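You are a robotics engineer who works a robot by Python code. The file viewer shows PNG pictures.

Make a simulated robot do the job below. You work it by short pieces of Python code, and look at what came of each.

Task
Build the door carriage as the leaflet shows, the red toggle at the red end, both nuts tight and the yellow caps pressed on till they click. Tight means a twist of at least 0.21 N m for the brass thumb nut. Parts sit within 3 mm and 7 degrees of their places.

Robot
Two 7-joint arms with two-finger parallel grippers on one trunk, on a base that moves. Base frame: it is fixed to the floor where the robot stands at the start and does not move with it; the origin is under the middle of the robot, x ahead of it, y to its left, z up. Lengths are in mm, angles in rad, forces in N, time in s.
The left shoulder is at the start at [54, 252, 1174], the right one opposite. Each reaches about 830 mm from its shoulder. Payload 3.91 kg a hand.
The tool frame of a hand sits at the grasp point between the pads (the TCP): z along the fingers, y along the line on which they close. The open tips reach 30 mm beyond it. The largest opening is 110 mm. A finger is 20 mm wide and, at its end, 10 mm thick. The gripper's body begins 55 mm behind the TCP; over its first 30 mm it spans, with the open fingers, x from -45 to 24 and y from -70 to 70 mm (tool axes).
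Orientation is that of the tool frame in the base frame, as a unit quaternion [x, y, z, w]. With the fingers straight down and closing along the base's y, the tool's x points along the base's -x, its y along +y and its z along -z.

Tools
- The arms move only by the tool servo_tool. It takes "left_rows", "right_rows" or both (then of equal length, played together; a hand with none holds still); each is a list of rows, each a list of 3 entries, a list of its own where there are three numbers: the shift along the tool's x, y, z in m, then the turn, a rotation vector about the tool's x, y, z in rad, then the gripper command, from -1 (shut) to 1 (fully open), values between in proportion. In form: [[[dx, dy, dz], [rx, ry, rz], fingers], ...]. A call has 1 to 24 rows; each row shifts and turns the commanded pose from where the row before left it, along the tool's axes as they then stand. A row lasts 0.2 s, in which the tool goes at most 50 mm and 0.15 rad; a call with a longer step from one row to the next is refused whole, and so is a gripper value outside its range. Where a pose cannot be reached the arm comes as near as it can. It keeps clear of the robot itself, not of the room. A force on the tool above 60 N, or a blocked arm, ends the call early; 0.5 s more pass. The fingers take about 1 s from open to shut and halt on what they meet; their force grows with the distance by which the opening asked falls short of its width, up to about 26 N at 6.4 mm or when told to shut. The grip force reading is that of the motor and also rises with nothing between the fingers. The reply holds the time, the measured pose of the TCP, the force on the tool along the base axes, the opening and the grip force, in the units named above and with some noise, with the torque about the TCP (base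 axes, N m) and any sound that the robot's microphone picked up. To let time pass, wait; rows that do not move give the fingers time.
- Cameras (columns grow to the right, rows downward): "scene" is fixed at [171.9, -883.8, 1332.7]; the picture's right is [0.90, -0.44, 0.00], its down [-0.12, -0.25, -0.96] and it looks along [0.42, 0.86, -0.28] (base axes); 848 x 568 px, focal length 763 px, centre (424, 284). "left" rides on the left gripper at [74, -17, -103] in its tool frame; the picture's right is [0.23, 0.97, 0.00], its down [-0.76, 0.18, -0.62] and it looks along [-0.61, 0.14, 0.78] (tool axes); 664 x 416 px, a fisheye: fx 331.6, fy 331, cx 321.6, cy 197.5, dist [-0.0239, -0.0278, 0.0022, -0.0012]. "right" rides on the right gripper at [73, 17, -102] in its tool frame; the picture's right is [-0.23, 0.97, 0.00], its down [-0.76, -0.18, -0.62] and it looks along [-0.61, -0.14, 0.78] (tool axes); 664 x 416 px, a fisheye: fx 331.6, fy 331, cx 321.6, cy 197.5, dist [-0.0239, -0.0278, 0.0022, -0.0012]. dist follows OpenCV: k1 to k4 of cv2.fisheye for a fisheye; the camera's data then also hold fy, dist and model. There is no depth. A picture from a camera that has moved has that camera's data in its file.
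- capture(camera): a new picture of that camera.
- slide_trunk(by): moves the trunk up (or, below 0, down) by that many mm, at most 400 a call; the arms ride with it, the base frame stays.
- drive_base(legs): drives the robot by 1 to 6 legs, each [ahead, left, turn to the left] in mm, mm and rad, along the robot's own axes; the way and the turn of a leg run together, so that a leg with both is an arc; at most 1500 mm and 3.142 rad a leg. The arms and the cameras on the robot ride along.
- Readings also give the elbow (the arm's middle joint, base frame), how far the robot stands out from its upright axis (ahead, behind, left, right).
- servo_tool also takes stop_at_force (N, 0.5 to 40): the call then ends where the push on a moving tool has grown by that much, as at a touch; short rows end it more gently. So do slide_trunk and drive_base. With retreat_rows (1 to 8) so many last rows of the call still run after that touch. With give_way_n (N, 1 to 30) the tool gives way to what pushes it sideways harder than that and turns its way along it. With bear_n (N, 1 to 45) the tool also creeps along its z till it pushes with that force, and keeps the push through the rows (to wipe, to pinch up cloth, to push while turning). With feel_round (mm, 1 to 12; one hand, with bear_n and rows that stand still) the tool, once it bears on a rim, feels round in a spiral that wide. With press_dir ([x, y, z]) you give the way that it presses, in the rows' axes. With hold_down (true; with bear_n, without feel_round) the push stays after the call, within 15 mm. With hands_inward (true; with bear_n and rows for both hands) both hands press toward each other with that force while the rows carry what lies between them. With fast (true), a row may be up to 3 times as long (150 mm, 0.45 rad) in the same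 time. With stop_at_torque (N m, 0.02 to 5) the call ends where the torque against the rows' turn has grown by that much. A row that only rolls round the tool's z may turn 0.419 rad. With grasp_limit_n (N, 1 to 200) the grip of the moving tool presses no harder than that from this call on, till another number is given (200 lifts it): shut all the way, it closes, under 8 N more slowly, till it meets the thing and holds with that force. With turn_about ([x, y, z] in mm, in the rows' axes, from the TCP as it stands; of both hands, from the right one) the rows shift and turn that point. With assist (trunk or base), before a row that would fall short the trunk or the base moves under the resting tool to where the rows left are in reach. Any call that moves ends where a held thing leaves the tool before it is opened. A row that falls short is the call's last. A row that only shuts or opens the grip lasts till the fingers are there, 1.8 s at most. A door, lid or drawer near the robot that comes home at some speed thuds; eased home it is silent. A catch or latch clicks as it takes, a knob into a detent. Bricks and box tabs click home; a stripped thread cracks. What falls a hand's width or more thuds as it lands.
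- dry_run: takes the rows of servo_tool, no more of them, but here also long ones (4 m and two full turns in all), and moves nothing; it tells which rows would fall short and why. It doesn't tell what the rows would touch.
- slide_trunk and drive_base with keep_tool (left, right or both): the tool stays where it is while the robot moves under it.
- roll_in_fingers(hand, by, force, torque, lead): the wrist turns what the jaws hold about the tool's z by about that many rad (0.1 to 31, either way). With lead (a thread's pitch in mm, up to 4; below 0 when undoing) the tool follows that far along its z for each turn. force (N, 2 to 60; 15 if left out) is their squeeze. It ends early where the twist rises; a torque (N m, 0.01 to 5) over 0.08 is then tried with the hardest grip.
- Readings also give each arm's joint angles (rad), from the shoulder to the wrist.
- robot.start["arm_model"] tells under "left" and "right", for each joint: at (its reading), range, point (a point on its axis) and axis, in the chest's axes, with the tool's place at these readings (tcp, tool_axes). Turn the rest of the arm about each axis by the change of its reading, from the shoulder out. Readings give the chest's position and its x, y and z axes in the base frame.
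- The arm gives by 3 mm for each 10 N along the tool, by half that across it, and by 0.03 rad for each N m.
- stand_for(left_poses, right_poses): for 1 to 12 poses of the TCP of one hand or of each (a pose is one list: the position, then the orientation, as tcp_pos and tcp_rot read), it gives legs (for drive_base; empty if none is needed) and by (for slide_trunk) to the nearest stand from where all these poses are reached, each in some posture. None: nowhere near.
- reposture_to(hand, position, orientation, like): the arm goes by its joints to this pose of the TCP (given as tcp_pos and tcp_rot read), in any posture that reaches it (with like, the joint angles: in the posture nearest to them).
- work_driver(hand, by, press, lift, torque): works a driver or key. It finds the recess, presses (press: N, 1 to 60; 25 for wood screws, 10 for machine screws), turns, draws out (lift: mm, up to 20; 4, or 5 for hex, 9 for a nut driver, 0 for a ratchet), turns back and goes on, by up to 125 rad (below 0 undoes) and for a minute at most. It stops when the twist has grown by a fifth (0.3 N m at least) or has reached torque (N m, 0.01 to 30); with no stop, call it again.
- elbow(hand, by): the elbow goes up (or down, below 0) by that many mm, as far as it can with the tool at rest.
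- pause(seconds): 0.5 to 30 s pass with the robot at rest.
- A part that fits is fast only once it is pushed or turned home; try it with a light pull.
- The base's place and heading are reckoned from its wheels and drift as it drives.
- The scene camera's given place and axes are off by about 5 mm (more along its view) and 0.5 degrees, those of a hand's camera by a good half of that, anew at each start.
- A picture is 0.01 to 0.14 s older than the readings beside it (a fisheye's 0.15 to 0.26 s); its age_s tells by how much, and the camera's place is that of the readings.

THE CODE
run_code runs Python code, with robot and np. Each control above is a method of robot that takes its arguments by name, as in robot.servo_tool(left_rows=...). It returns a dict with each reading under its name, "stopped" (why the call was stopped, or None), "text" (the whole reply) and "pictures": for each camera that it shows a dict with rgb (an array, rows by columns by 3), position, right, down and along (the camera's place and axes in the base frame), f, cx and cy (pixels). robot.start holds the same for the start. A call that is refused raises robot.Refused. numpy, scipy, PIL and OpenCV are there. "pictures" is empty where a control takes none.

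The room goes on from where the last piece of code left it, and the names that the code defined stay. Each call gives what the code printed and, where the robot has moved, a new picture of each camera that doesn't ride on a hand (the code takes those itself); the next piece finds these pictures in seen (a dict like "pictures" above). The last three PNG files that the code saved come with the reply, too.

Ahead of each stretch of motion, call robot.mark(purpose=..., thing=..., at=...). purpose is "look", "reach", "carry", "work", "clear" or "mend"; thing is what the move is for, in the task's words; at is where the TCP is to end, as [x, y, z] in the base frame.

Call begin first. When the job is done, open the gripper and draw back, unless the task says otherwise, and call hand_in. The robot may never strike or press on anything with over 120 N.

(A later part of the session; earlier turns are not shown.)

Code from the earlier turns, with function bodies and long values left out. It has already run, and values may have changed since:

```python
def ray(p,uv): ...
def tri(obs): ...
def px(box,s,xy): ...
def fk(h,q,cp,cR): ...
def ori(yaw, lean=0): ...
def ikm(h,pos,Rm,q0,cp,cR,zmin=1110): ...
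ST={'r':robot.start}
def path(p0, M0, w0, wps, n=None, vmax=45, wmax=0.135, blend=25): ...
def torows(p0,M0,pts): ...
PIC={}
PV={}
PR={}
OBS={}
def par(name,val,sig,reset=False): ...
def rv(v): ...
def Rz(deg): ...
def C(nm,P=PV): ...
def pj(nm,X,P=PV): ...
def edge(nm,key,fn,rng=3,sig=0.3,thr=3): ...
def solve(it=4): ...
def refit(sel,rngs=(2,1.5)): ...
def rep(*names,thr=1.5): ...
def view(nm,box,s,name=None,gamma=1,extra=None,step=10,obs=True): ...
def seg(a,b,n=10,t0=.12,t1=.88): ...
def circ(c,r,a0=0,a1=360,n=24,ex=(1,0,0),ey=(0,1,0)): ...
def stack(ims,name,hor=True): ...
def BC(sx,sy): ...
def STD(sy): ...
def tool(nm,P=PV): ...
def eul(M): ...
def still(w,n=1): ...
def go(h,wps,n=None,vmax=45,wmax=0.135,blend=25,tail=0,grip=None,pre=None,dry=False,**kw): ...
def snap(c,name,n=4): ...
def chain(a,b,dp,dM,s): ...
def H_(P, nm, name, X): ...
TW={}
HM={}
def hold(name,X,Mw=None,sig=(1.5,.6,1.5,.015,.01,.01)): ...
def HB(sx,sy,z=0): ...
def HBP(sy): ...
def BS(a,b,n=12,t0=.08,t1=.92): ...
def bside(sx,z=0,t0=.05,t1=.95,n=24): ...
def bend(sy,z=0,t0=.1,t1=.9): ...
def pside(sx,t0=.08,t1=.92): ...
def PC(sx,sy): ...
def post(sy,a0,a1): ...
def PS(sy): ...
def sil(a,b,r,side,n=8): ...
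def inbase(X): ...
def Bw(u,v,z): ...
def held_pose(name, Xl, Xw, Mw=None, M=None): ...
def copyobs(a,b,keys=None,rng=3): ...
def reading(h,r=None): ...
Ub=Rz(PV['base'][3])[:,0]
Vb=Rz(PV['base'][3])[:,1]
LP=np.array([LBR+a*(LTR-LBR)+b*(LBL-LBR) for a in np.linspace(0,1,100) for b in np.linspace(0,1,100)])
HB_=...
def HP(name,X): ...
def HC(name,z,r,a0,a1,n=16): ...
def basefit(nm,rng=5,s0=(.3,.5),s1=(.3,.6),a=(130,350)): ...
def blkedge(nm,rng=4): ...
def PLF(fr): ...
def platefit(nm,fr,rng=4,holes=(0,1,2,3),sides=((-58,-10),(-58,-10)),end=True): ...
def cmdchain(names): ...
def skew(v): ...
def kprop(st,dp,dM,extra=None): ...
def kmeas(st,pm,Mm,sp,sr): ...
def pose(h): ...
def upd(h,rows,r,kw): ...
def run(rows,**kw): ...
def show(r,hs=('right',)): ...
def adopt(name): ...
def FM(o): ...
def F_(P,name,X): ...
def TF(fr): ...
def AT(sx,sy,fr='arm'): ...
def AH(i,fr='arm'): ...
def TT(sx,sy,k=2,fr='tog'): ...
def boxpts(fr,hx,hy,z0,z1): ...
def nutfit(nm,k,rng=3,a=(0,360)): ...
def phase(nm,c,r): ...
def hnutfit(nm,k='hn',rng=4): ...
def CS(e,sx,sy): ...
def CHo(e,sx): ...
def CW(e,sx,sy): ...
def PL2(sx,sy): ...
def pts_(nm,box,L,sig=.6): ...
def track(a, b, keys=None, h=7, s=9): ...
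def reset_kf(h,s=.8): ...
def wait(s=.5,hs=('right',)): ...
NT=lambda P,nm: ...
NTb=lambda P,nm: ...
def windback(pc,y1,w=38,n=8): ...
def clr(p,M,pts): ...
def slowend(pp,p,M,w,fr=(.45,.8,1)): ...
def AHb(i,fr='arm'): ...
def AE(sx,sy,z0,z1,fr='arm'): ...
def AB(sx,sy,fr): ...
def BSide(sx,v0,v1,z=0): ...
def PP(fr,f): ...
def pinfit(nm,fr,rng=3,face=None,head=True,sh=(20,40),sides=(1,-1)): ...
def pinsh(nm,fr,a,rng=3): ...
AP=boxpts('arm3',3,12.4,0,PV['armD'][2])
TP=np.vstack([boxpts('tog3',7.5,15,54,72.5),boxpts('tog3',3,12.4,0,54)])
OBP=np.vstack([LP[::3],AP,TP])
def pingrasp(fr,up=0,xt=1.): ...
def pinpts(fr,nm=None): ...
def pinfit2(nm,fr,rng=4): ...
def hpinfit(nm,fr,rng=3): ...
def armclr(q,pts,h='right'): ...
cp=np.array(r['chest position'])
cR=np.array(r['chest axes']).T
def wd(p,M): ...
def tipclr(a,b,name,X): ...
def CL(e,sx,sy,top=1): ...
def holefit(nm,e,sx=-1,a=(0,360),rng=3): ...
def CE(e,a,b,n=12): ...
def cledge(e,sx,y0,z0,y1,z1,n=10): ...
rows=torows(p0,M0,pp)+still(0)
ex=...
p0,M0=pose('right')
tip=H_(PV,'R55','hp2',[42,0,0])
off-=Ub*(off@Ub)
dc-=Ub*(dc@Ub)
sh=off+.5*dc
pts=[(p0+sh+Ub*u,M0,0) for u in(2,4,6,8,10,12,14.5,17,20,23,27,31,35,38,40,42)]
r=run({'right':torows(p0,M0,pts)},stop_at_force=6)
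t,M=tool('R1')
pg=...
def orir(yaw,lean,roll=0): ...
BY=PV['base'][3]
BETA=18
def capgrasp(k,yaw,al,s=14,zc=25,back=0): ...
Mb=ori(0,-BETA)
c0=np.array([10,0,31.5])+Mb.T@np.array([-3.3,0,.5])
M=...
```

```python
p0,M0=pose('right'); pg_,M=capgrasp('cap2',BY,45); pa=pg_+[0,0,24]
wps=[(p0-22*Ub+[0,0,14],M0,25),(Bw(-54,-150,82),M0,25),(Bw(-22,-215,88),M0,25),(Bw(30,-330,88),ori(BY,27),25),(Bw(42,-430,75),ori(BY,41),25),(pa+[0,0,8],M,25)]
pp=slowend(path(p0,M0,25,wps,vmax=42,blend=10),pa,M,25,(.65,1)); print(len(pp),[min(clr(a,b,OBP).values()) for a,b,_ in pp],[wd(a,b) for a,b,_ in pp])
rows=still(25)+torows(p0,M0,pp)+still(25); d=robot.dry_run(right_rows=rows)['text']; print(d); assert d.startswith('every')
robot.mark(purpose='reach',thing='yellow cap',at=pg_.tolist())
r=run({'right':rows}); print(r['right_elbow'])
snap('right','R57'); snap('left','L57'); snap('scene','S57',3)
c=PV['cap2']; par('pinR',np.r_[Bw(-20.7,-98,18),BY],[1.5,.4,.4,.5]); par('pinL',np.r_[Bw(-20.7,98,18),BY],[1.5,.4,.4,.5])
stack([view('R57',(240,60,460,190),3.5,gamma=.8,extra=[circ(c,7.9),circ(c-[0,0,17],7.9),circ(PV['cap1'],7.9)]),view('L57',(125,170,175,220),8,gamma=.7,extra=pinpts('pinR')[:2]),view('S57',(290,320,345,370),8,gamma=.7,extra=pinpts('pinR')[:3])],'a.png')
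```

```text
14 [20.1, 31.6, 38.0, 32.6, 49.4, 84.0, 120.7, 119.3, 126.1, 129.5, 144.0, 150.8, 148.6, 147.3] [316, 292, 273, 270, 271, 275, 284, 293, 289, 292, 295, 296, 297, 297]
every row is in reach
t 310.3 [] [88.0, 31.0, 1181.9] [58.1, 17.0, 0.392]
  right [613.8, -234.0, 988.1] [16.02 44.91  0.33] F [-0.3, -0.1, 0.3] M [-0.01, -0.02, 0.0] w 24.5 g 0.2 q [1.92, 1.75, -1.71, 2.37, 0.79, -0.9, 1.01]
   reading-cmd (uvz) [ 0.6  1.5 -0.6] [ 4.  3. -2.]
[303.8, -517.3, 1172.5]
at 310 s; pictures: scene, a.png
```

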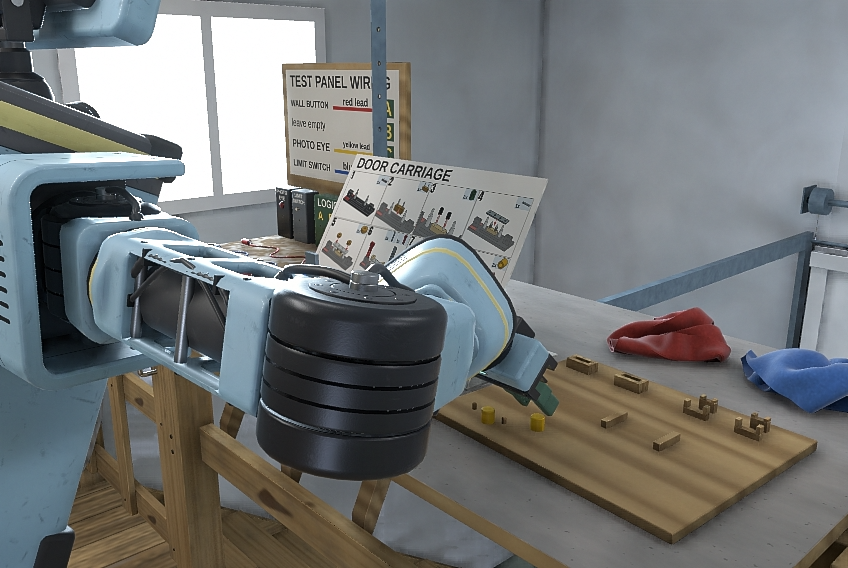

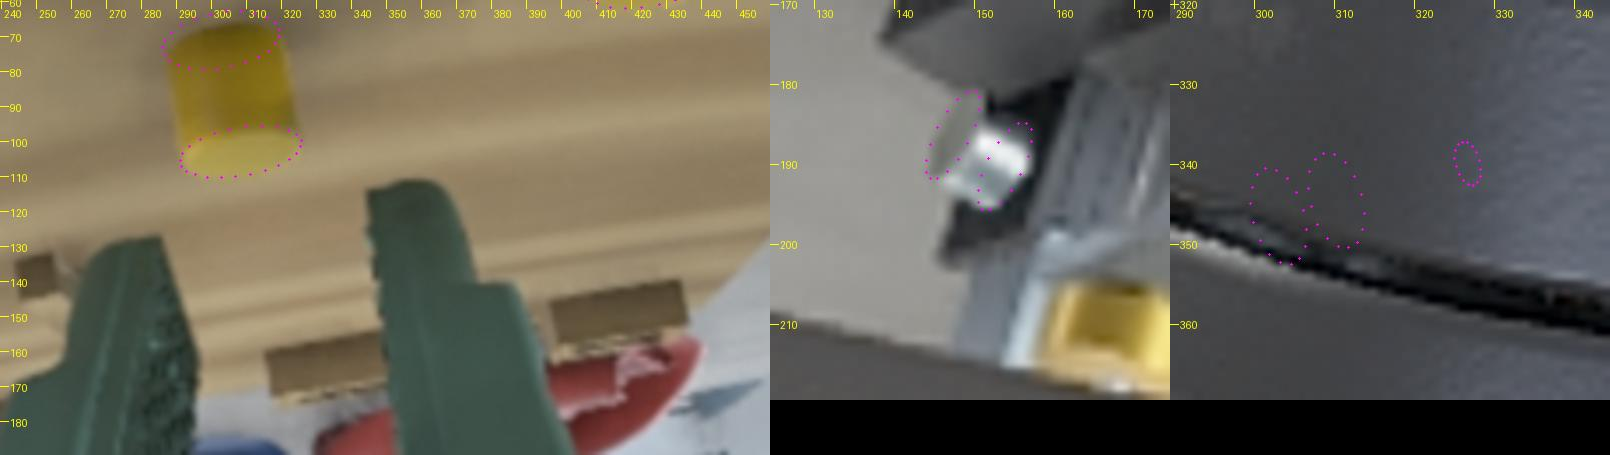

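```python
def capfit(nm,k,rng=4):
    for sd in(1,-1): edge(nm,k+'s%d'%sd,sil(lambda P,nm:P[k]-[0,0,2],lambda P,nm:P[k]-[0,0,13],lambda P:P['capD'][0],sd),rng,.4)
    edge(nm,k+'b',lambda P,nm:circ(P[k]-[0,0,P['capD'][1]],P['capD'][0],140,250),rng,.4); edge(nm,k+'t',lambda P,nm:circ(P[k],P['capD'][0],140,250),rng,.4); edge(nm,k+'t2',lambda P,nm:circ(P[k],P['capD'][0]-.3,-40,70),rng,.4)
PV['capD'][1]=16; capfit('R57','cap2'); capfit('R57','cap1'); refit(lambda k:k[0]=='R57',(3,2,1.5)); adopt('R57'); rep('cap2','cap1','capD',thr=2.4)
def capgrasp(k,yaw,al,dn=2.2,zc=25): M=ori(yaw,al); return PV[k]-[0,0,dn]-zc*M[:,2],M
pg_,M=capgrasp('cap2',BY,45)
r=go('right',[(pg_,M,24)],n=4,grip=0); assert 13.5<r['right_width']<17
UPR=np.array([[0,0,-1.],[0,1,0],[1,0,0]])  # cap x (open->closed end) is up
hold('hcA',PV['cap2']-[0,0,PV['capD'][1]],Mw=Rz(BY)@UPR,sig=(1,.4,1,.02,.02,.02)); PV['hcA'][1]=PR['hcA'][0][1]=0
snap('right','R58')
def cappts(fr,nm): return [TF(fr)(PV,nm,circ([x,0,0],rr,n=16,ex=(0,1,0),ey=(0,0,1))) for x,rr in((0,PV['capD'][0]),(PV['capD'][1],PV['capD'][0]))]
view('R58',(270,90,380,190),4,'a.png',gamma=.8,extra=cappts('hcA','R58'))
ZT=PV['base'][2]-PV['pkD'][3]; print('table',ZT)
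def lowest(name,p,M):
    o=PV[name]; X=circ([0,0,0],PV['capD'][0],n=36,ex=(0,1,0),ey=(0,0,1))@(rv(o[3:])@HM[name]).T+o[:3]; return (X@M.T+p)[:,2].min(),min((p+M@[x,0,31.8])[2] for x in(-10,10))
Ml=ori(BY,-BETA); pl_=Bw(25,-255,30); lo=lowest('hcA',pl_,Ml); pl_[2]+=ZT-lo[0]; print(lowest('hcA',pl_,Ml)-ZT)
p0,M0=pose('right'); p1=p0+[0,0,15]
wps=[(Bw(45,-425,75),ori(BY,28),0),(pl_+[0,0,32]-25*Vb,ori(BY,-BETA+2),0),(pl_+[0,0,14],Ml,0)]
pp=[(p0+[0,0,5],M0,0),(p1,M0,0)]+slowend(path(p1,M0,0,wps,blend=15),pl_+[0,0,4],Ml,0,(.65,1)); print(len(pp),[min(clr(a,b,OBP).values()) for a,b,_ in pp],[round(lowest('hcA',a,b)[0]-ZT) for a,b,_ in pp])
rows=torows(p0,M0,pp); print(robot.dry_run(right_rows=rows)['text'])
```

```text
est [ 613.94 -233.49  988.7 ] [16.1  44.92  0.19] actual-cmd (uvz) [ 0.57  1.22 -0.54]
cap2 [630.66, -230.14, 951.0] +- [0.27, 0.28, 0.45]
cap1 [589.75, -189.23, 950.68] +- [0.27, 0.3, 0.45]
capD [7.88, 15.32] +- [0.04, 0.12]
bad: []
t 311.9 [] [88.1, 31.0, 1181.9] [58.1, 17.0, 0.392]
  right [613.9, -233.2, 967.3] [16.05 44.92  0.15] F [0.0, -0.6, 1.7] M [-0.04, -0.03, 0.0] w 14.7 g 26.4 q [1.88, 1.74, -1.76, 2.35, 0.69, -0.85, 1.08]
   reading-cmd (uvz) [0.4 1.6 0.1] [ 1.  2. -3.]
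table 924.2036520671963
[0.    3.275]
15 [139.3, 143.5, 140.1, 130.3, 120.4, 110.0, 100.3, 84.6, 73.9, 66.7, 59.9, 50.1, 45.5, 42.2, 40.4] [16, 26, 29, 37, 46, 45, 41, 38, 35, 33, 32, 21, 14, 8, 4]
every row is in reach
at 312 s; pictures: scene, a.png
```

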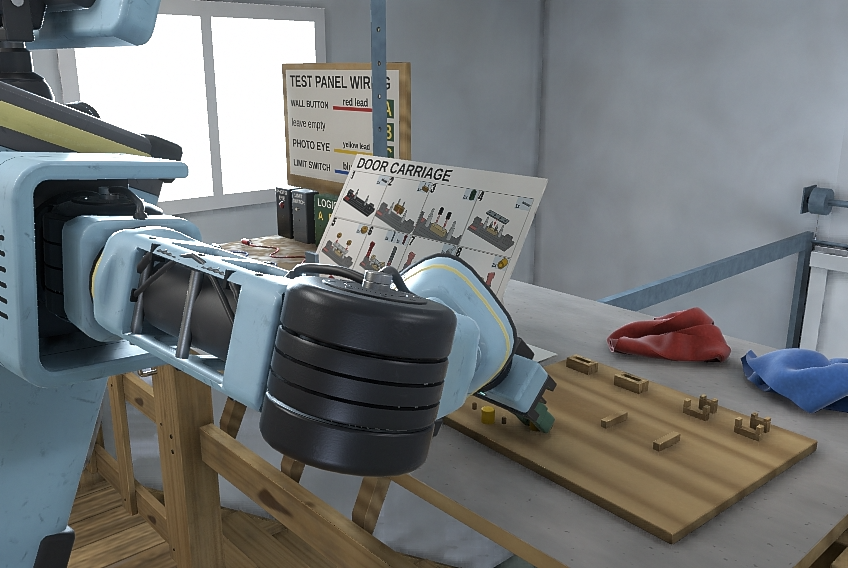

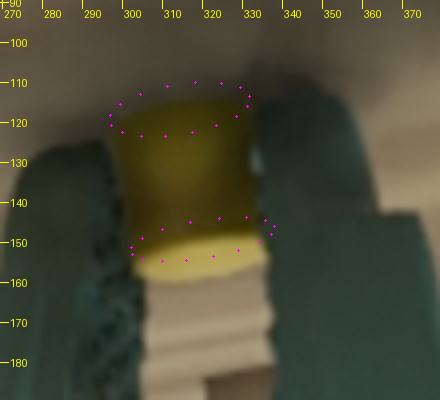

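```python
def CC(fr,x,a,dr=0,n=16): return lambda P,nm:TF(fr)(P,nm,circ([x*P['capD'][1],0,0],P['capD'][0]+dr,*a,n,ex=(0,1,0),ey=(0,0,1)))
PV['hcA'][:3]+=M0.T@[0,0,2]; PR['hcA'][0][:3]=PV['hcA'][:3]
edge('R58','c0',CC('hcA',0,(50,140)),3,.5,1.5); edge('R58','c1',CC('hcA',1,(50,140)),3,.5); edge('R58','c2',CC('hcA',1,(220,310),-.3),3,.5); refit(lambda k:k[0]=='R58'); rep('hcA',thr=2.4)
pl_=Bw(25,-255,30); lo=lowest('hcA',pl_,Ml); pl_[2]+=ZT-min(lo); print(lowest('hcA',pl_,Ml)-ZT)
wps=[(Bw(45,-432,78),ori(BY,28),0),(pl_+[0,0,34]-25*Vb,ori(BY,-BETA+2),0),(pl_+[0,0,14],Ml,0)]
pp=[(p0+[0,0,5],M0,0),(p1,M0,0)]+slowend(path(p1,M0,0,wps,blend=15),pl_+[0,0,6],Ml,0,(.65,1))
robot.mark(purpose='carry',thing='yellow cap',at=pl_.tolist())
r=run({'right':torows(p0,M0,pp)})
p0,M0=pose('right'); r=run({'right':torows(p0,M0,[(pl_+[0,0,z],Ml,0) for z in(3.5,1.5,0,-1.5,-3,-4.5)])},stop_at_force=2.5); print((reading('right')[0]-pl_)@Rz(BY))
snap('right','R59'); snap('scene','S59',3); TW['S59']='R59'; u=pj('S59',H_(PV,'R59','hcA',[8,0,0])).astype(int)
stack([view('R59',(270,90,380,190),4,gamma=.8,extra=cappts('hcA','R59')),view('S59',(u[0]-25,u[1]-35,u[0]+25,u[1]+15),8,extra=cappts('hcA','R59'))],'a.png')
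```

```text
hcA [8.44, -0.03, 31.82, 0.0, -0.01, -0.0] +- [0.4, 0.31, 0.73, 0.02, 0.01, 0.02]
bad: []
[0.    1.323]
t 315.3 [] [89.0, 29.0, 1179.3] [58.1, 17.0, 0.392]
  right [547.5, -36.3, 964.4] [ 16.64 -17.62   0.07] F [-0.6, -0.4, -0.3] M [-0.01, -0.02, -0.03] w 14.7 g 26.1 q [1.95, 0.85, -1.62, 1.84, 1.81, -1.65, 1.09]
   reading-cmd (uvz) [-0.3 -0.1 -0.8] [ 3. -6.  5.]
t 316.6 ["stopped in row 4 (right hand): the force on the tool changed by as much as was asked; the commanded pose now lies on the row's line, as far along as the tool got"] [89.1, 29.0, 1179.2] [58.1, 17.0, 0.392]
  right [548.3, -37.7, 960.0] [ 16.64 -17.7    0.02] F [-0.7, -0.6, 0.4] M [-0.02, 0.01, -0.01] w 14.7 g 26.1 q [1.94, 0.85, -1.62, 1.83, 1.8, -1.65, 1.09]
   reading-cmd (uvz) [ 0.2 -1.4  2.1] [ 2. -5.  5.]
[ 0.233 -1.399  0.603]
at 317 s; pictures: scene, a.png
```

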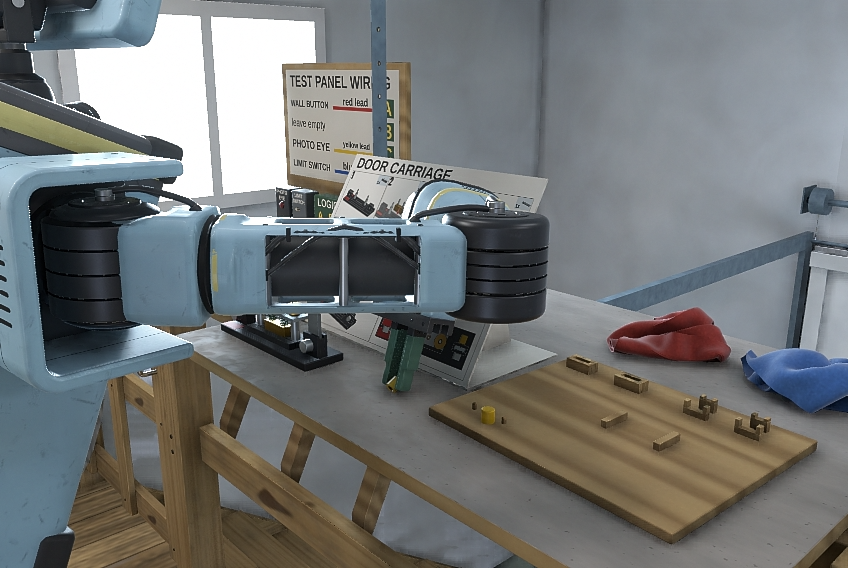

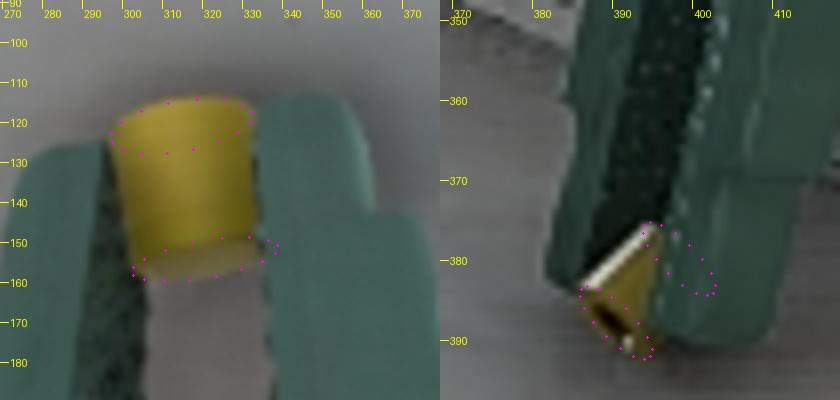

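```python
robot.mark(purpose='reach',thing='yellow cap',at=(pl_+5.5*Ub).tolist())
p0,M0=pose('right'); r=go('right',[(p0+5.5*Ub,M0,20)],n=2,pre=20,tail=1)
snap('right','R60'); snap('scene','S60',3); TW['S60']='R60'
c=H_(PV,'R59','hcA',[0,0,-7.9]); par('capA',[c[0],c[1],ZT+7.9,BY],[5,5,.5,10],True)
stack([view('R60',(270,90,380,190),5,gamma=.8,extra=cappts('capA','R60')),view('S60',(u[0]-25,u[1]-35,u[0]+25,u[1]+15),8,extra=cappts('capA','R60'))],'a.png')
```

```text
t 317.9 [] [89.1, 29.0, 1179.2] [58.1, 17.0, 0.392]
  right [551.9, -34.6, 959.8] [ 16.42 -17.89   0.18] F [0.0, -0.2, 0.2] M [-0.01, 0.02, 0.01] w 20.1 g 0.0 q [1.94, 0.84, -1.62, 1.81, 1.81, -1.65, 1.08]
   reading-cmd (uvz) [-0.3  0.  -0.2] [ 3. -0. -0.]
at 318 s; pictures: scene, a.png
```

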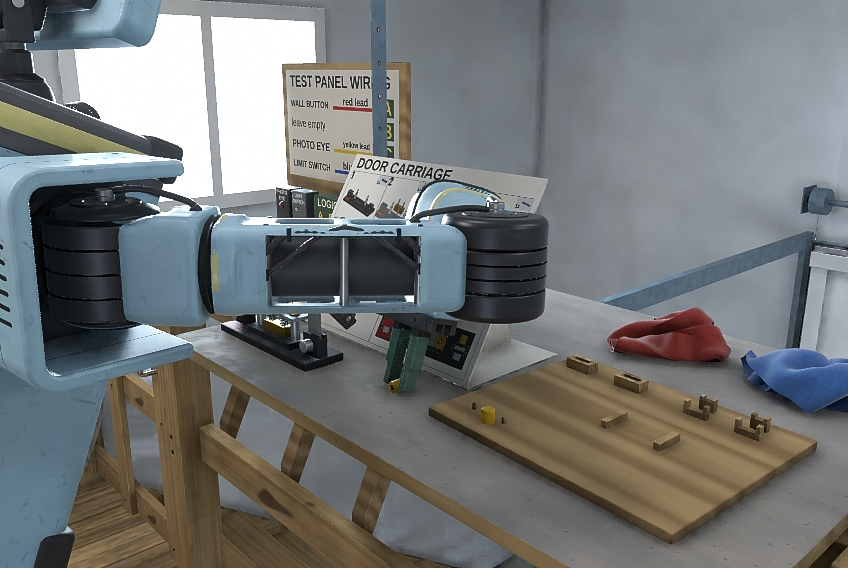

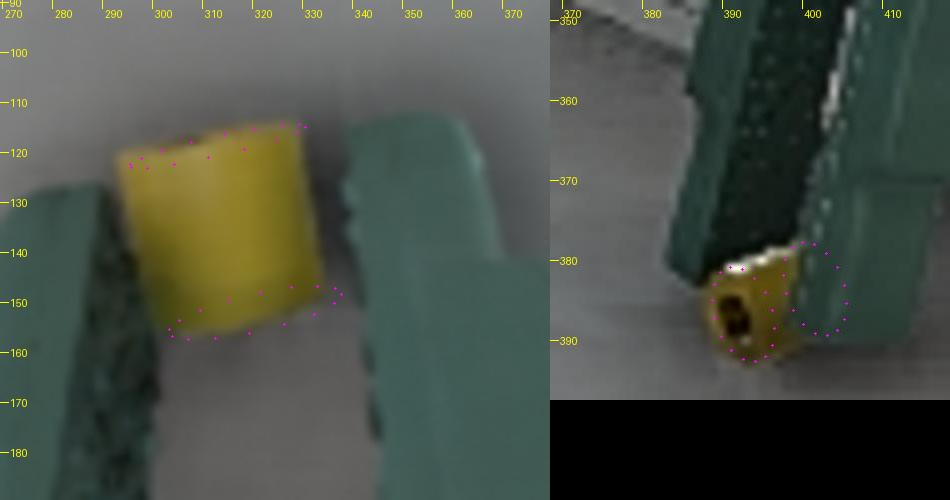

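```python
def CS_(fr,sd,x0=2,x1=13): return sil(lambda P,nm:TF(fr)(P,nm,[x0,0,0]),lambda P,nm:TF(fr)(P,nm,[x1,0,0]),lambda P:P['capD'][0],sd)
def lyfit(nm,fr,rng=5,sides=(1,-1)):
    for sd in sides: edge(nm,'cs%d'%sd,CS_(fr,sd),rng,.4)
    edge(nm,'c0',CC(fr,0,(200,340) if len(sides)>1 else(200,310)),rng,.4); edge(nm,'c1',CC(fr,1,(40,150),-.2),rng,.4)
lyfit('R60','capA'); refit(lambda k:k[0]=='R60',(4,3,2)); adopt('R60'); rep('capA',thr=2.4)
t,M=tool('R60'); cr=(t+M@[10,0,31.5]-PV['capA'][:3])@Rz(BY); print(cr)
p0,M0=pose('right'); r=go('right',[(p0+(3.2-cr[0])*Ub-[0,0,.7],M0,20)],n=1,grip=0,tail=1); assert 13.5<r['right_width']<17
HM['hc1']=reading('right')[1].T@Rz(BY); par('hc1',np.r_[c0+[.3,0,-.7],0,0,0],[1.5,.4,1.2,.01,.01,.01],True)
snap('right','R61'); snap('scene','S61',3); TW['S61']='R61'; lyfit('R61','hc1',5,(-1,)); refit(lambda k:k[0]=='R61',(4,3,2)); rep('hc1',thr=2.4)
stack([view('R61',(270,90,380,190),5,gamma=.8),view('S61',(u[0]-25,u[1]-35,u[0]+25,u[1]+15),8,extra=cappts('hc1','R61'))],'a.png')
```

```text
est [552.49 -36.42 959.44] [ 16.47 -17.93   0.16] actual-cmd (uvz) [-0.06 -0.05 -0.  ]
capA [534.02, -43.39, 932.06, 14.79] +- [0.71, 0.7, 0.46, 0.78]
bad: []
[0.472 1.534 0.488]
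t 318.8 [] [89.1, 29.0, 1179.2] [58.1, 17.0, 0.392]
  right [553.9, -35.3, 958.8] [ 16.42 -17.93   0.19] F [0.0, 0.2, 0.3] M [0.0, 0.02, -0.02] w 15.2 g 26.6 q [1.94, 0.84, -1.62, 1.8, 1.8, -1.65, 1.07]
   reading-cmd (uvz) [-1.1 -0.7 -0.4] [ 2.  0. -1.]
hc1 [13.04, -0.34, 32.7, 0.0, -0.01, 0.0] +- [0.42, 0.19, 0.82, 0.01, 0.01, 0.01]
bad: []
at 319 s; pictures: scene, a.png
```

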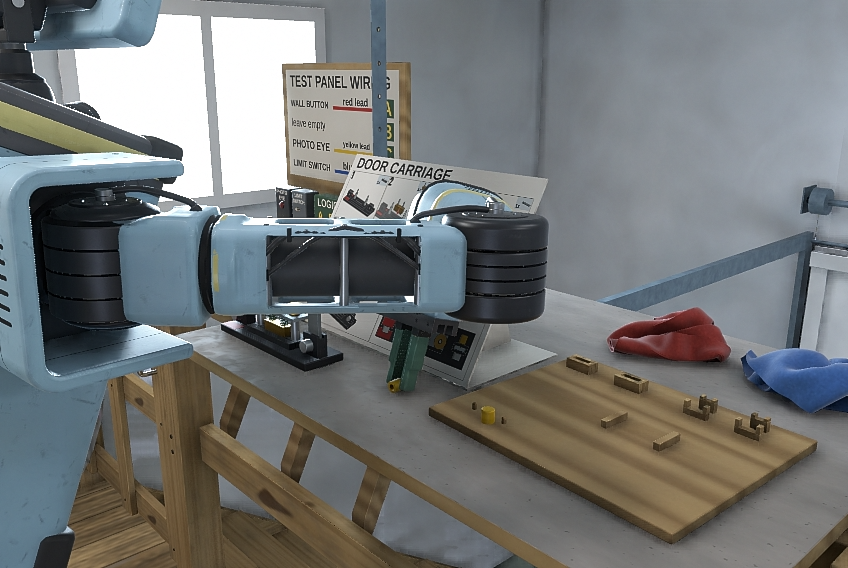

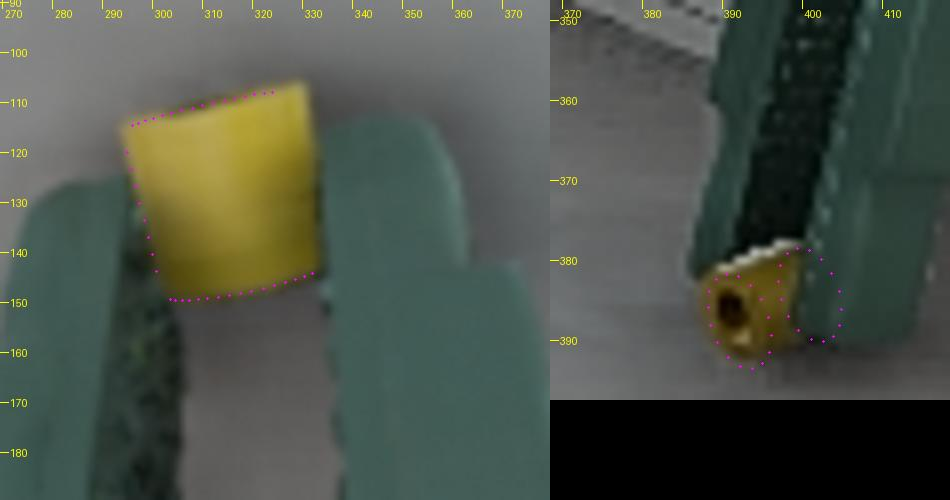

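```python
OBS[(None,'hc1z')]=dict(fn=lambda P:P['hc1'][2]*.951-P['hc1'][0]*.309-26.4,sig=.5); solve(2)
p0,M0=pose('right'); Mr=orir(BY,-BETA,-10); pf,_=held_pose('hc1',[0,0,0],Bw(27,PV['clD'][1],18),M=Mr)
wps=[(Bw(45,-225,100),M0,0),(Bw(56,-120,118),M0,0),(Bw(56,20,112),Mr,0),(pf+[0,0,45]+4*Ub-8*Vb,Mr,0),(pf+[0,0,12]+2*Ub,Mr,0)]
pp=slowend(path(p0,M0,0,wps,vmax=40,blend=18),pf,Mr,0,(.65,1)); print(len(pp),[min(clr(a,b,OBP).values()) for a,b,_ in pp])
q=np.array(ST['r']['right_joint angles']); o=[]
for a,b,_ in pp: q,mg,j=ikm('right',a,b,q,cp,cR,1165); c_=armclr(q,AP); o.append((min(c_['fore2'],c_['fore1'],c_['elbow']),c_['ez']))
print(o); rows=torows(p0,M0,pp)+still(0); d=robot.dry_run(right_rows=rows)['text']; print(d); assert d.startswith('every') and min(x[0] for x in o)>15
robot.mark(purpose='carry',thing='yellow cap',at=pf.tolist())
r=run({'right':rows}); print(armclr(r['right_joint angles'],AP))
snap('right','R62'); snap('left','L62',6); TW['L62']='R62'; copyobs('L3','L62',['e+b']); edge('L62','sb',BSide(-1,-100,118,1),2); track('L55','L62'); solve(2)
ex=cappts('hc1','R62')+pinpts('pinL')[:3]+[CL(1,1,sy,t)(PV,0) for sy in(1,-1) for t in(0,1)]+[BC(sx,1)(PV,0) for sx in(1,-1)]+[STD(1)(PV,0)]
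stack([view('R62',(190,0,400,165),5,gamma=.7,extra=ex),view('L62',(235,135,305,205),8,gamma=.7,extra=ex)],'a.png')
```

```text
15 [34.4, 46.4, 54.8, 44.0, 49.7, 54.3, 53.0, 50.2, 49.4, 49.7, 44.6, 33.3, 28.1, 25.2, 24.0]
[(140, 1166), (143, 1195), (147, 1221), (132, 1227), (119, 1231), (111, 1232), (103, 1228), (96, 1224), (89, 1219), (77, 1212), (65, 1203), (39, 1173), (29, 1165), (23, 1160), (21, 1160)]
every row is in reach
t 322.1 [] [89.2, 29.0, 1179.3] [58.1, 17.0, 0.392]
  right [472.5, 305.8, 977.0] [ 19.24 -17.71  10.32] F [-0.2, 0.3, 0.3] M [0.0, 0.0, -0.01] w 15.2 g 26.0 q [1.93, -0.1, -1.56, 0.99, 1.88, -1.52, 1.17]
   reading-cmd (uvz) [ 0.1  0.8 -2.1] [-3. -1. -5.]
{'fore2': 23, 'fore1': 21, 'elbow': 57, 'ez': 1158}
tracked 2
at 322 s; pictures: scene, a.png
```

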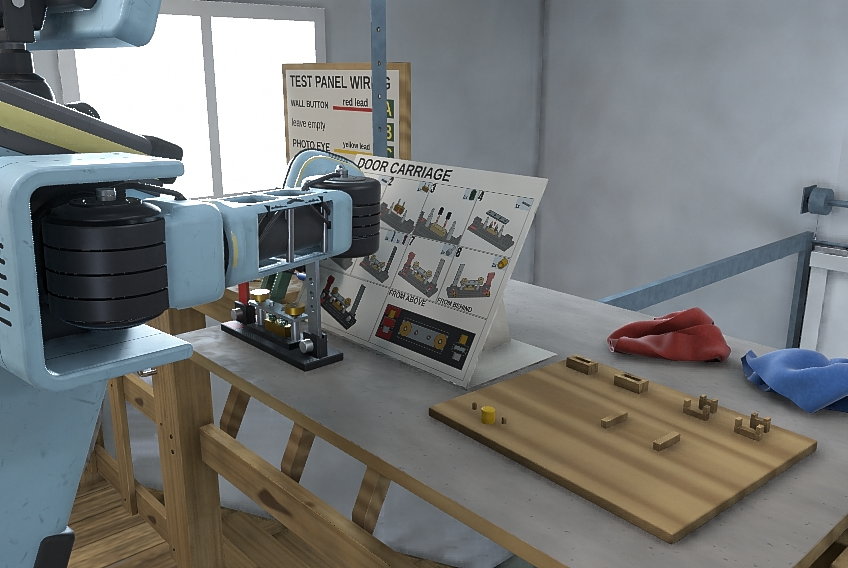

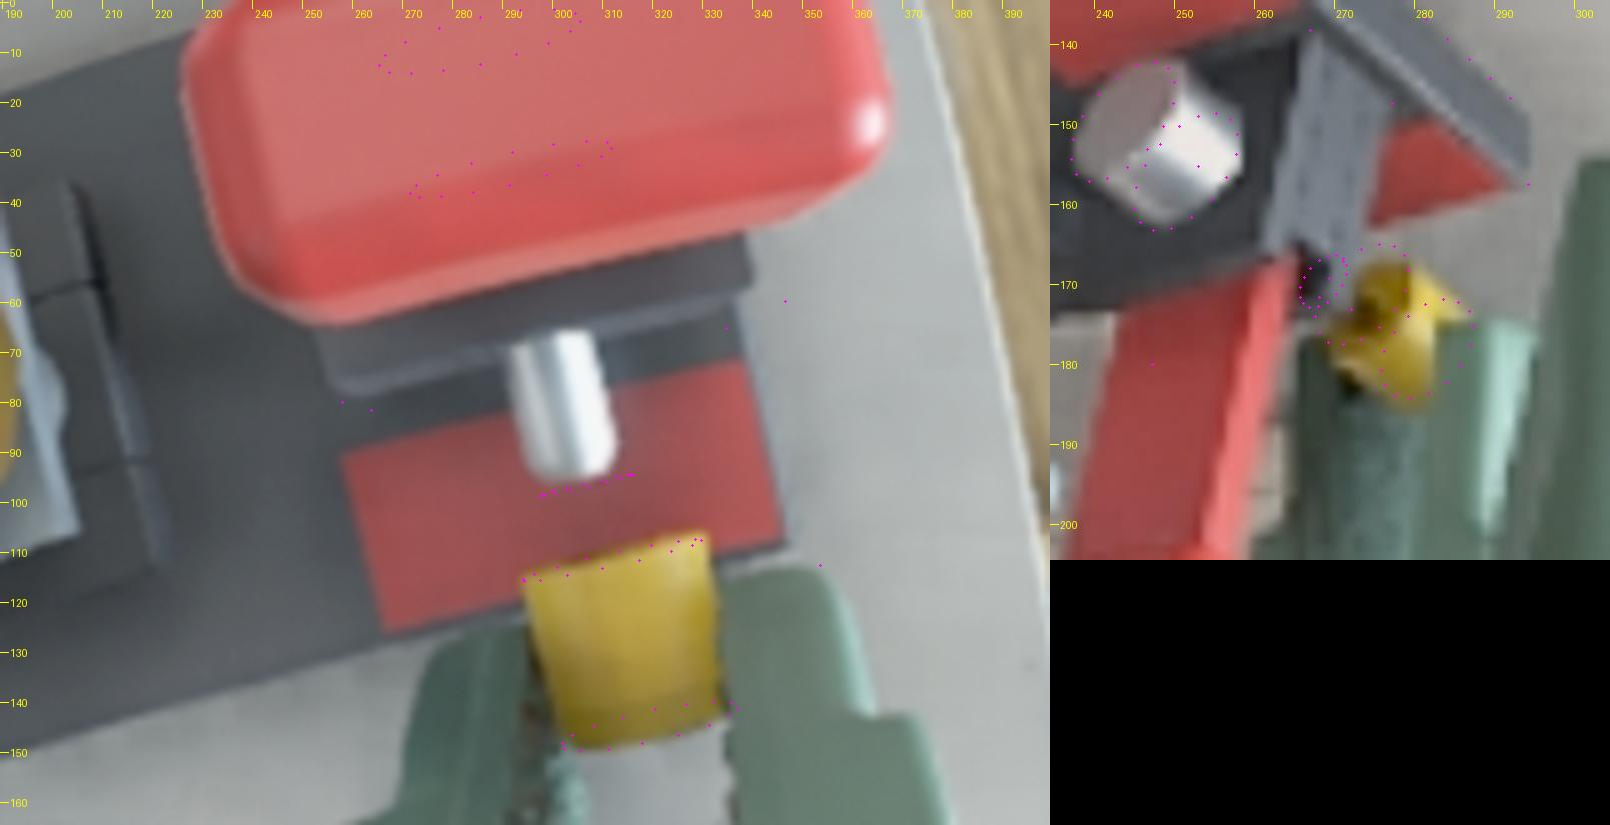

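```python
PR['d_R62']=(np.zeros(6),np.array([1.5]*3+[.003]*3))
pts_('R62',((190,0),5),[(BC(1,1),(788,541)),(CL(1,1,1),(755,286)),(CL(1,1,-1),(331,379)),(CL(1,1,-1,0),(352,399)),(PL2(1,1),(78,531))],.8)
solve(3); pinfit('R62','pinL',3,None,False,(31,39)); edge('R62','tip',lambda P,nm:F_(P,'pinL',seg([P['pinD'][3],-2,0],[P['pinD'][3],2,0],6,0,1)),3); edge('R62','sb',BSide(1,35,70),3); lyfit('R62','hc1',2,(-1,))
pinfit('L62','pinL',2,(130,300),True,sides=()); pinsh('L62','pinL',(-20,110),2)
edge('L62','c0',CC('hc1',0,(215,300)),3,.4); edge('L62','c1',CC('hc1',1,(95,125)),3,.6)
for sd in(1,-1):
    if pj('L62',CS_('hc1',sd)(PV,'L62'))[:,1].mean()<175: edge('L62','cs',CS_('hc1',sd,2,12),3,.4)
refit(lambda k:k[0] in('R62','L62'),(3,2,1.5)); adopt('R62'); rep('hc1','d_R62',thr=2.4)
print(inbase(H_(PV,'R62','hc1',[[0,0,0],[15,0,0]])),inbase(F_(PV,'pinL',[[0,0,0],[PV['pinD'][3],0,0]])))
stack([view('R62',(240,45,360,160),4.5,gamma=.7),view('L62',(235,135,305,205),8,gamma=.7,extra=cappts('hc1','R62'))],'a.png')
def backpose(v,gap,yaw=0,lean=35,z=19):
    M=ori(BY+yaw,lean); return Bw(-20.7-gap,v,z)-M@[-10,0,31.5],M
lp0,lM0=pose('left'); lp,lM=backpose(98,9); print(inbase(lp0),inbase(lp))
lw=[(Bw(-80,175,95),ori(BY-15,28),0),(lp+[0,0,16]-2*Ub+5*Vb,ori(BY,33),0)]
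lpp=slowend(path(lp0,lM0,0,lw,vmax=38),lp,lM,0,(.65,1))
rp,rM=pose('right'); RH=np.array([rp+rM@[x,y,z] for a,b in HB_.values() for x in np.linspace(a[0],b[0],4) for y in np.linspace(a[1],b[1],5) for z in np.linspace(a[2],b[2],4)])
print([min(clr(a,b,np.vstack([AP,TP])).values()) for a,b,_ in lpp],[min(clr(a,b,RH).values()) for a,b,_ in lpp],clr(*backpose(98,0),RH-18*Ub))
print(robot.dry_run(left_rows=torows(lp0,lM0,lpp+[(*backpose(98,-3),0)]))['text'])
```

```text
est [473.68 306.08 979.39] [ 19.31 -17.75  10.45] actual-cmd (uvz) [1.2  1.31 0.7 ]
hc1 [12.94, -0.34, 32.46, 0.0, -0.02, -0.0] +- [0.22, 0.13, 0.38, 0.01, 0.01, 0.01]
d_R62 [1.3, 0.9695, 2.8016, 0.0018, 0.0013, 0.0006] +- [0.28, 0.264, 0.483, 0.003, 0.003, 0.002]
bad: [(('R62', 'm788_541'), 3.0)]
[[28.91 99.56 18.07]
 [43.91 99.49 18.28]] [[-20.2   98.2   17.29]
 [ 21.1   98.46  17.29]]
[-104.27  257.39  138.68] [-55.96  98.    39.07]
[185.9, 164.8, 142.8, 121.8, 99.8, 77.5, 60.8, 56.0, 51.0, 47.8] [151.3, 129.9, 107.8, 86.9, 66.1, 50.4, 47.9, 47.6, 54.2, 56.6] {'body': 55.4, 'body2': 34.6, 'cam': 143.1, 'wrist': 46.5, 'flange': 48.4}
left hand would fall short: row 3, 4, 5, 6, 7, 8, 9 (row 3: joint 4 at its end (1 is at the shoulder); short by 13.0 mm and 0.07 rad; another posture of the arm reaches the last pose; with assist the robot looks for a place from which the rows are in reach)
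at 322 s; pictures: scene, a.png
```

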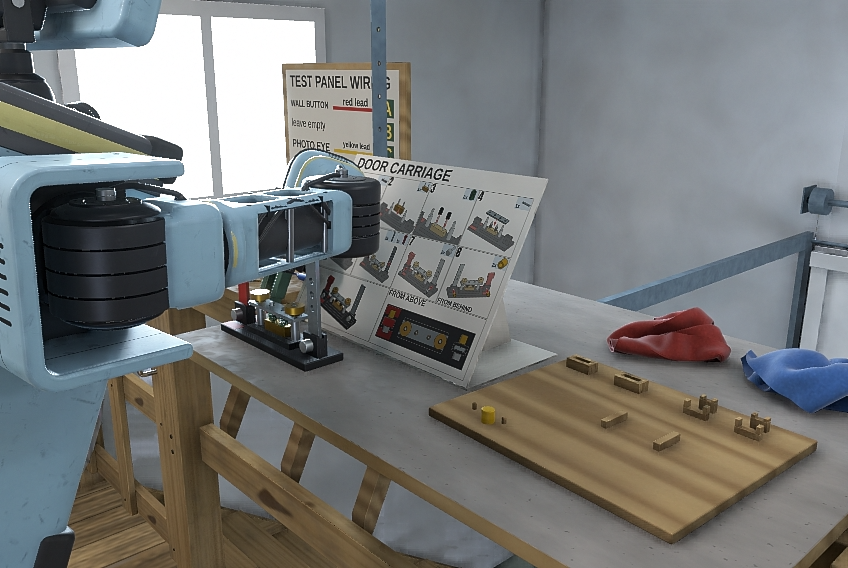

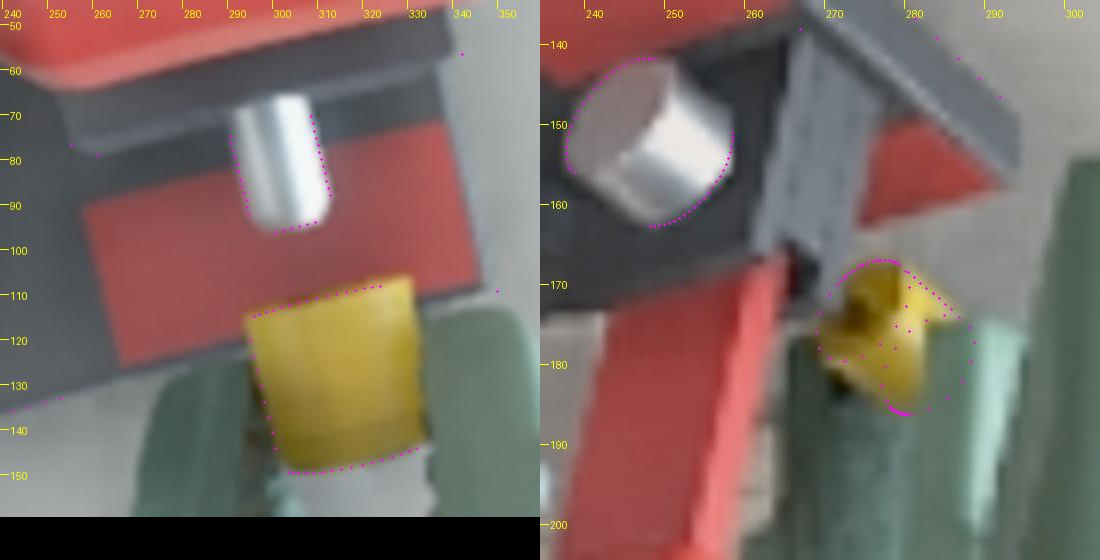

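```python
SHL=fk('left',ST['r']['left_joint angles'],cp,cR)[2][1]
def wdl(p,M): return round(float(np.linalg.norm(p-190*M[:,2]-SHL)))
lp,lM=backpose(98,8,8,33)
lw=[(Bw(-66,180,100),ori(BY-12,24),0),(lp+[0,0,18]-0*Ub+8*Vb,ori(BY+7,30),0)]
lpp=slowend(path(lp0,lM0,0,lw,vmax=38),lp,lM,0,(.65,1)); print([wdl(a,b) for a,b,_ in lpp])
print([min(clr(a,b,np.vstack([AP,TP])).values()) for a,b,_ in lpp],[min(clr(a,b,RH).values()) for a,b,_ in lpp],clr(*backpose(98,0,8,33),RH-20*Ub),[inbase(a+b@[-10,0,31.5]).round(0).tolist() for a,b,_ in lpp[-5:]])
d=robot.dry_run(left_rows=torows(lp0,lM0,lpp+[(*backpose(98,-3,8,33),0)]))['text']; print(d); assert d.startswith('every')
robot.mark(purpose='reach',thing='clevis pin head',at=backpose(98,0,8,33)[0].tolist())
r=run({'left':torows(lp0,lM0,lpp)+still(0)})
snap('left','L63'); snap('scene','S63',3)
lt,lMM=tool('L63'); ex=pinpts('pinL')[:2]+[lt+lMM@[x,0,30] for x in(-9.6,9.6)]
stack([view('L63',(240,70,420,220),4,gamma=.7,extra=ex+[CL(1,-1,sy,t)(PV,0) for sy in(1,-1) for t in(0,1)]+[BC(-1,1)(PV,0)]),view('S63',(200,280,270,345),9,gamma=.7,extra=ex)],'a.png')
```

```text
[276, 269, 264, 262, 263, 263, 264, 272, 276, 274, 276]
[186.4, 166.5, 145.8, 125.8, 106.2, 85.4, 67.3, 54.7, 50.6, 45.5, 42.3] [151.6, 131.0, 109.4, 88.3, 67.5, 46.9, 35.7, 36.6, 37.2, 46.0, 49.3] {'body': 46.8, 'body2': 25.9, 'cam': 134.5, 'wrist': 38.0, 'flange': 40.8} [[-36.0, 135.0, 53.0], [-31.0, 113.0, 40.0], [-30.0, 105.0, 36.0], [-29.0, 101.0, 25.0], [-29.0, 98.0, 19.0]]
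every row is in reach
t 324.7 [] [89.0, 29.0, 1179.6] [58.1, 17.0, 0.392]
  left [373.0, 274.7, 972.9] [24.18 33.04  0.13] F [0.0, 0.2, 0.5] M [-0.02, 0.0, -0.04] w 0.1 g 20.5 q [1.77, 0.61, -1.53, 2.44, -2.3, 1.79, -1.37]
   reading-cmd (uvz) [ 0.1 -2.2 -1.4] [ 2.  0. -2.]
at 325 s; pictures: scene, a.png
```

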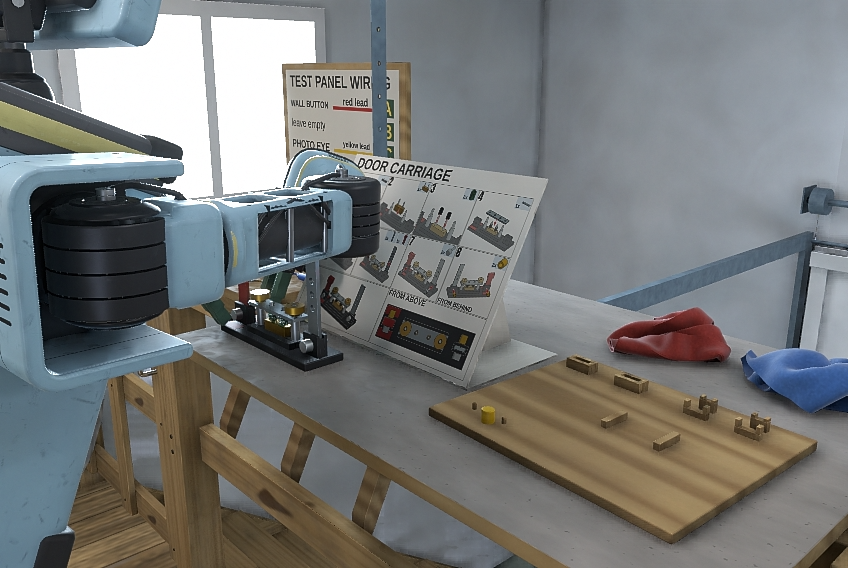

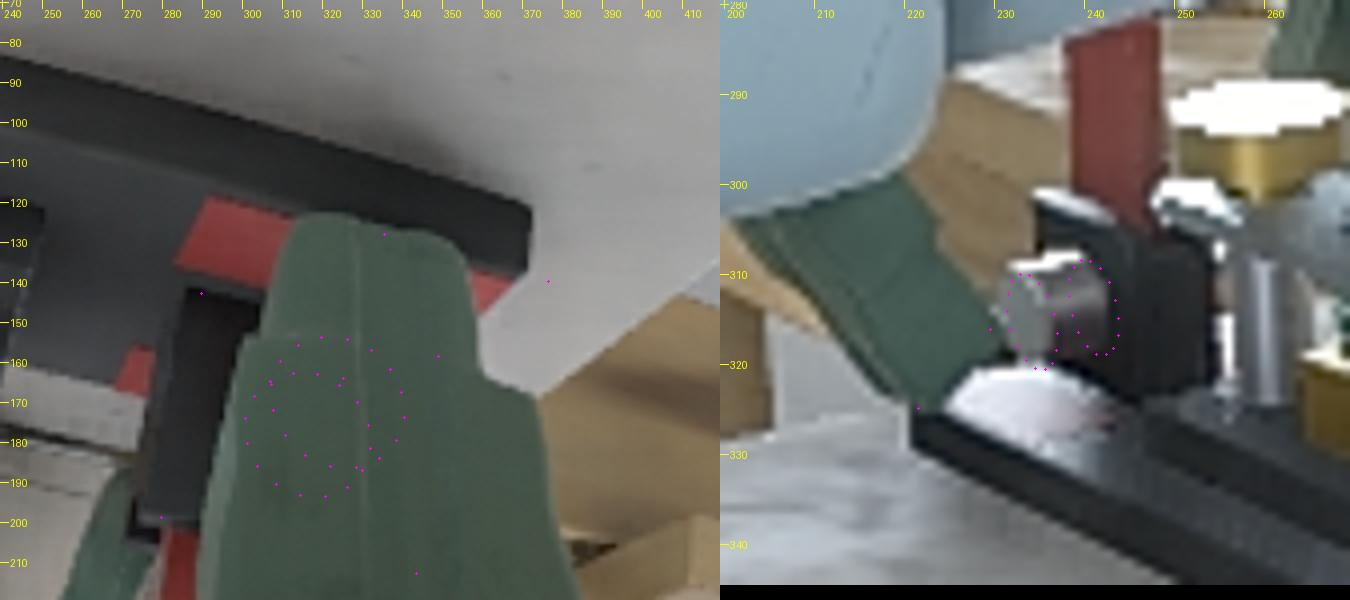

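```python
p0,M0=pose('left'); la=reading('left')[0]
r=run({'left':torows(p0,M0,[(p0+Ub*u+[0,0,.8],M0,0) for u in(3,5.5,7.5,9,10.5,12,13.5)]+[(p0+Ub*15.5+[0,0,.8],M0,0)])},stop_at_force=4,retreat_rows=1); print((reading('left')[0]-la)@Rz(BY))
snap('scene','S64',3); snap('right','R64'); copyobs('R62','R64'); OBS.pop(('R64','m788_541')); refit(lambda k:k[0]=='R64'); print(tool('R64')[0]-tool('R62')[0])
stack([view('R64',(240,45,360,160),3.5,gamma=.7),view('S64',(200,280,270,345),6,gamma=.7)],'a.png')
```

```text
t 327.2 ['a touch in row 7; it went on from row 8'] [89.0, 31.5, 1180.9] [58.0, 16.9, 0.392]
  left [382.1, 278.1, 974.6] [23.94 32.71  0.31] F [-4.8, -2.4, 1.1] M [-0.03, 0.09, 0.04] w 0.1 g 20.6 q [1.78, 0.61, -1.53, 2.41, -2.29, 1.77, -1.4]
   reading-cmd (uvz) [-5.6  0.4  0.4] [ 1.  6. -3.]
[9.793 1.947 2.063]
[-1.108 -0.492 -0.024]
at 327 s; pictures: scene, a.png
```

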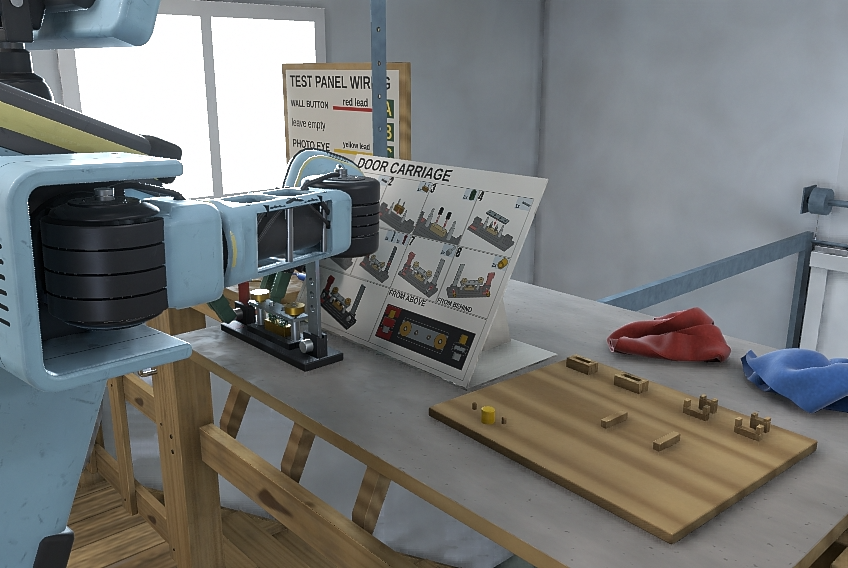

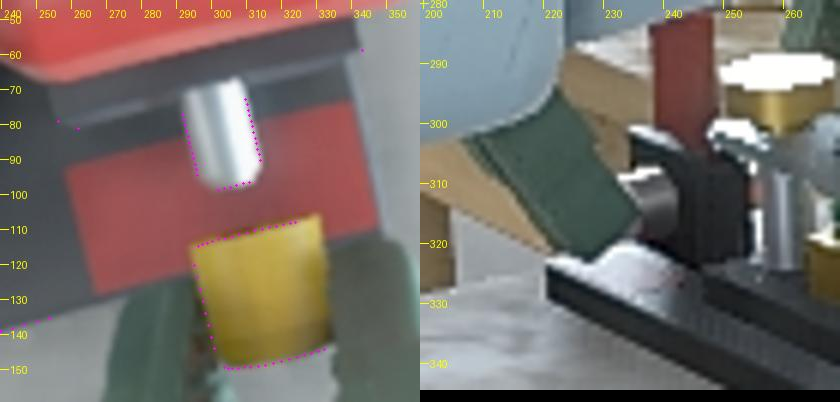

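```python
robot.mark(purpose='work',thing='yellow cap',at=(pose('right')[0]-19*Ub).tolist())
p0,M0=pose('right'); ra=reading('right')[0]
mouth=H_(PV,'R64','hc1',[0,0,0]); tip=F_(PV,'pinL',[PV['pinD'][3],0,0]); print(inbase(mouth),inbase(tip))
off=tip-mouth; off-=Ub*(off@Ub); sh=.6*off
pts=[(p0+sh-Ub*u,M0,0) for u in(2,4,6,7.5,9,10.5,12,14,16,18,20,22)]
r=run({'right':torows(p0,M0,pts)},stop_at_force=6); print((reading('right')[0]-ra)@Rz(BY),r['left_force'])
snap('right','R65'); view('R65',(240,45,360,160),4.5,'a.png',gamma=.7,extra=cappts('hc1','R65'))
```

```text
[27.81 99.43 17.99] [21.23 98.55 17.32]
t 330.2 ['heard: snap', "stopped in row 12 (right hand): the force on the tool changed by as much as was asked; the commanded pose now lies on the row's line, as far along as the tool got"] [88.5, 29.8, 1180.3] [58.1, 16.9, 0.392]
  right [456.7, 299.6, 978.8] [ 19.33 -17.83  10.33] F [-0.3, -2.6, 1.1] M [-0.05, 0.09, 0.06] w 15.2 g 26.7 q [1.93, -0.07, -1.55, 1.09, 1.87, -1.51, 1.23]
   reading-cmd (uvz) [4.6 1.  0.3] [-3.  1. -2.]
[-17.52   -2.106  -0.032] [-1.3, -0.8, -1.0]
at 330 s; pictures: scene, a.png
```

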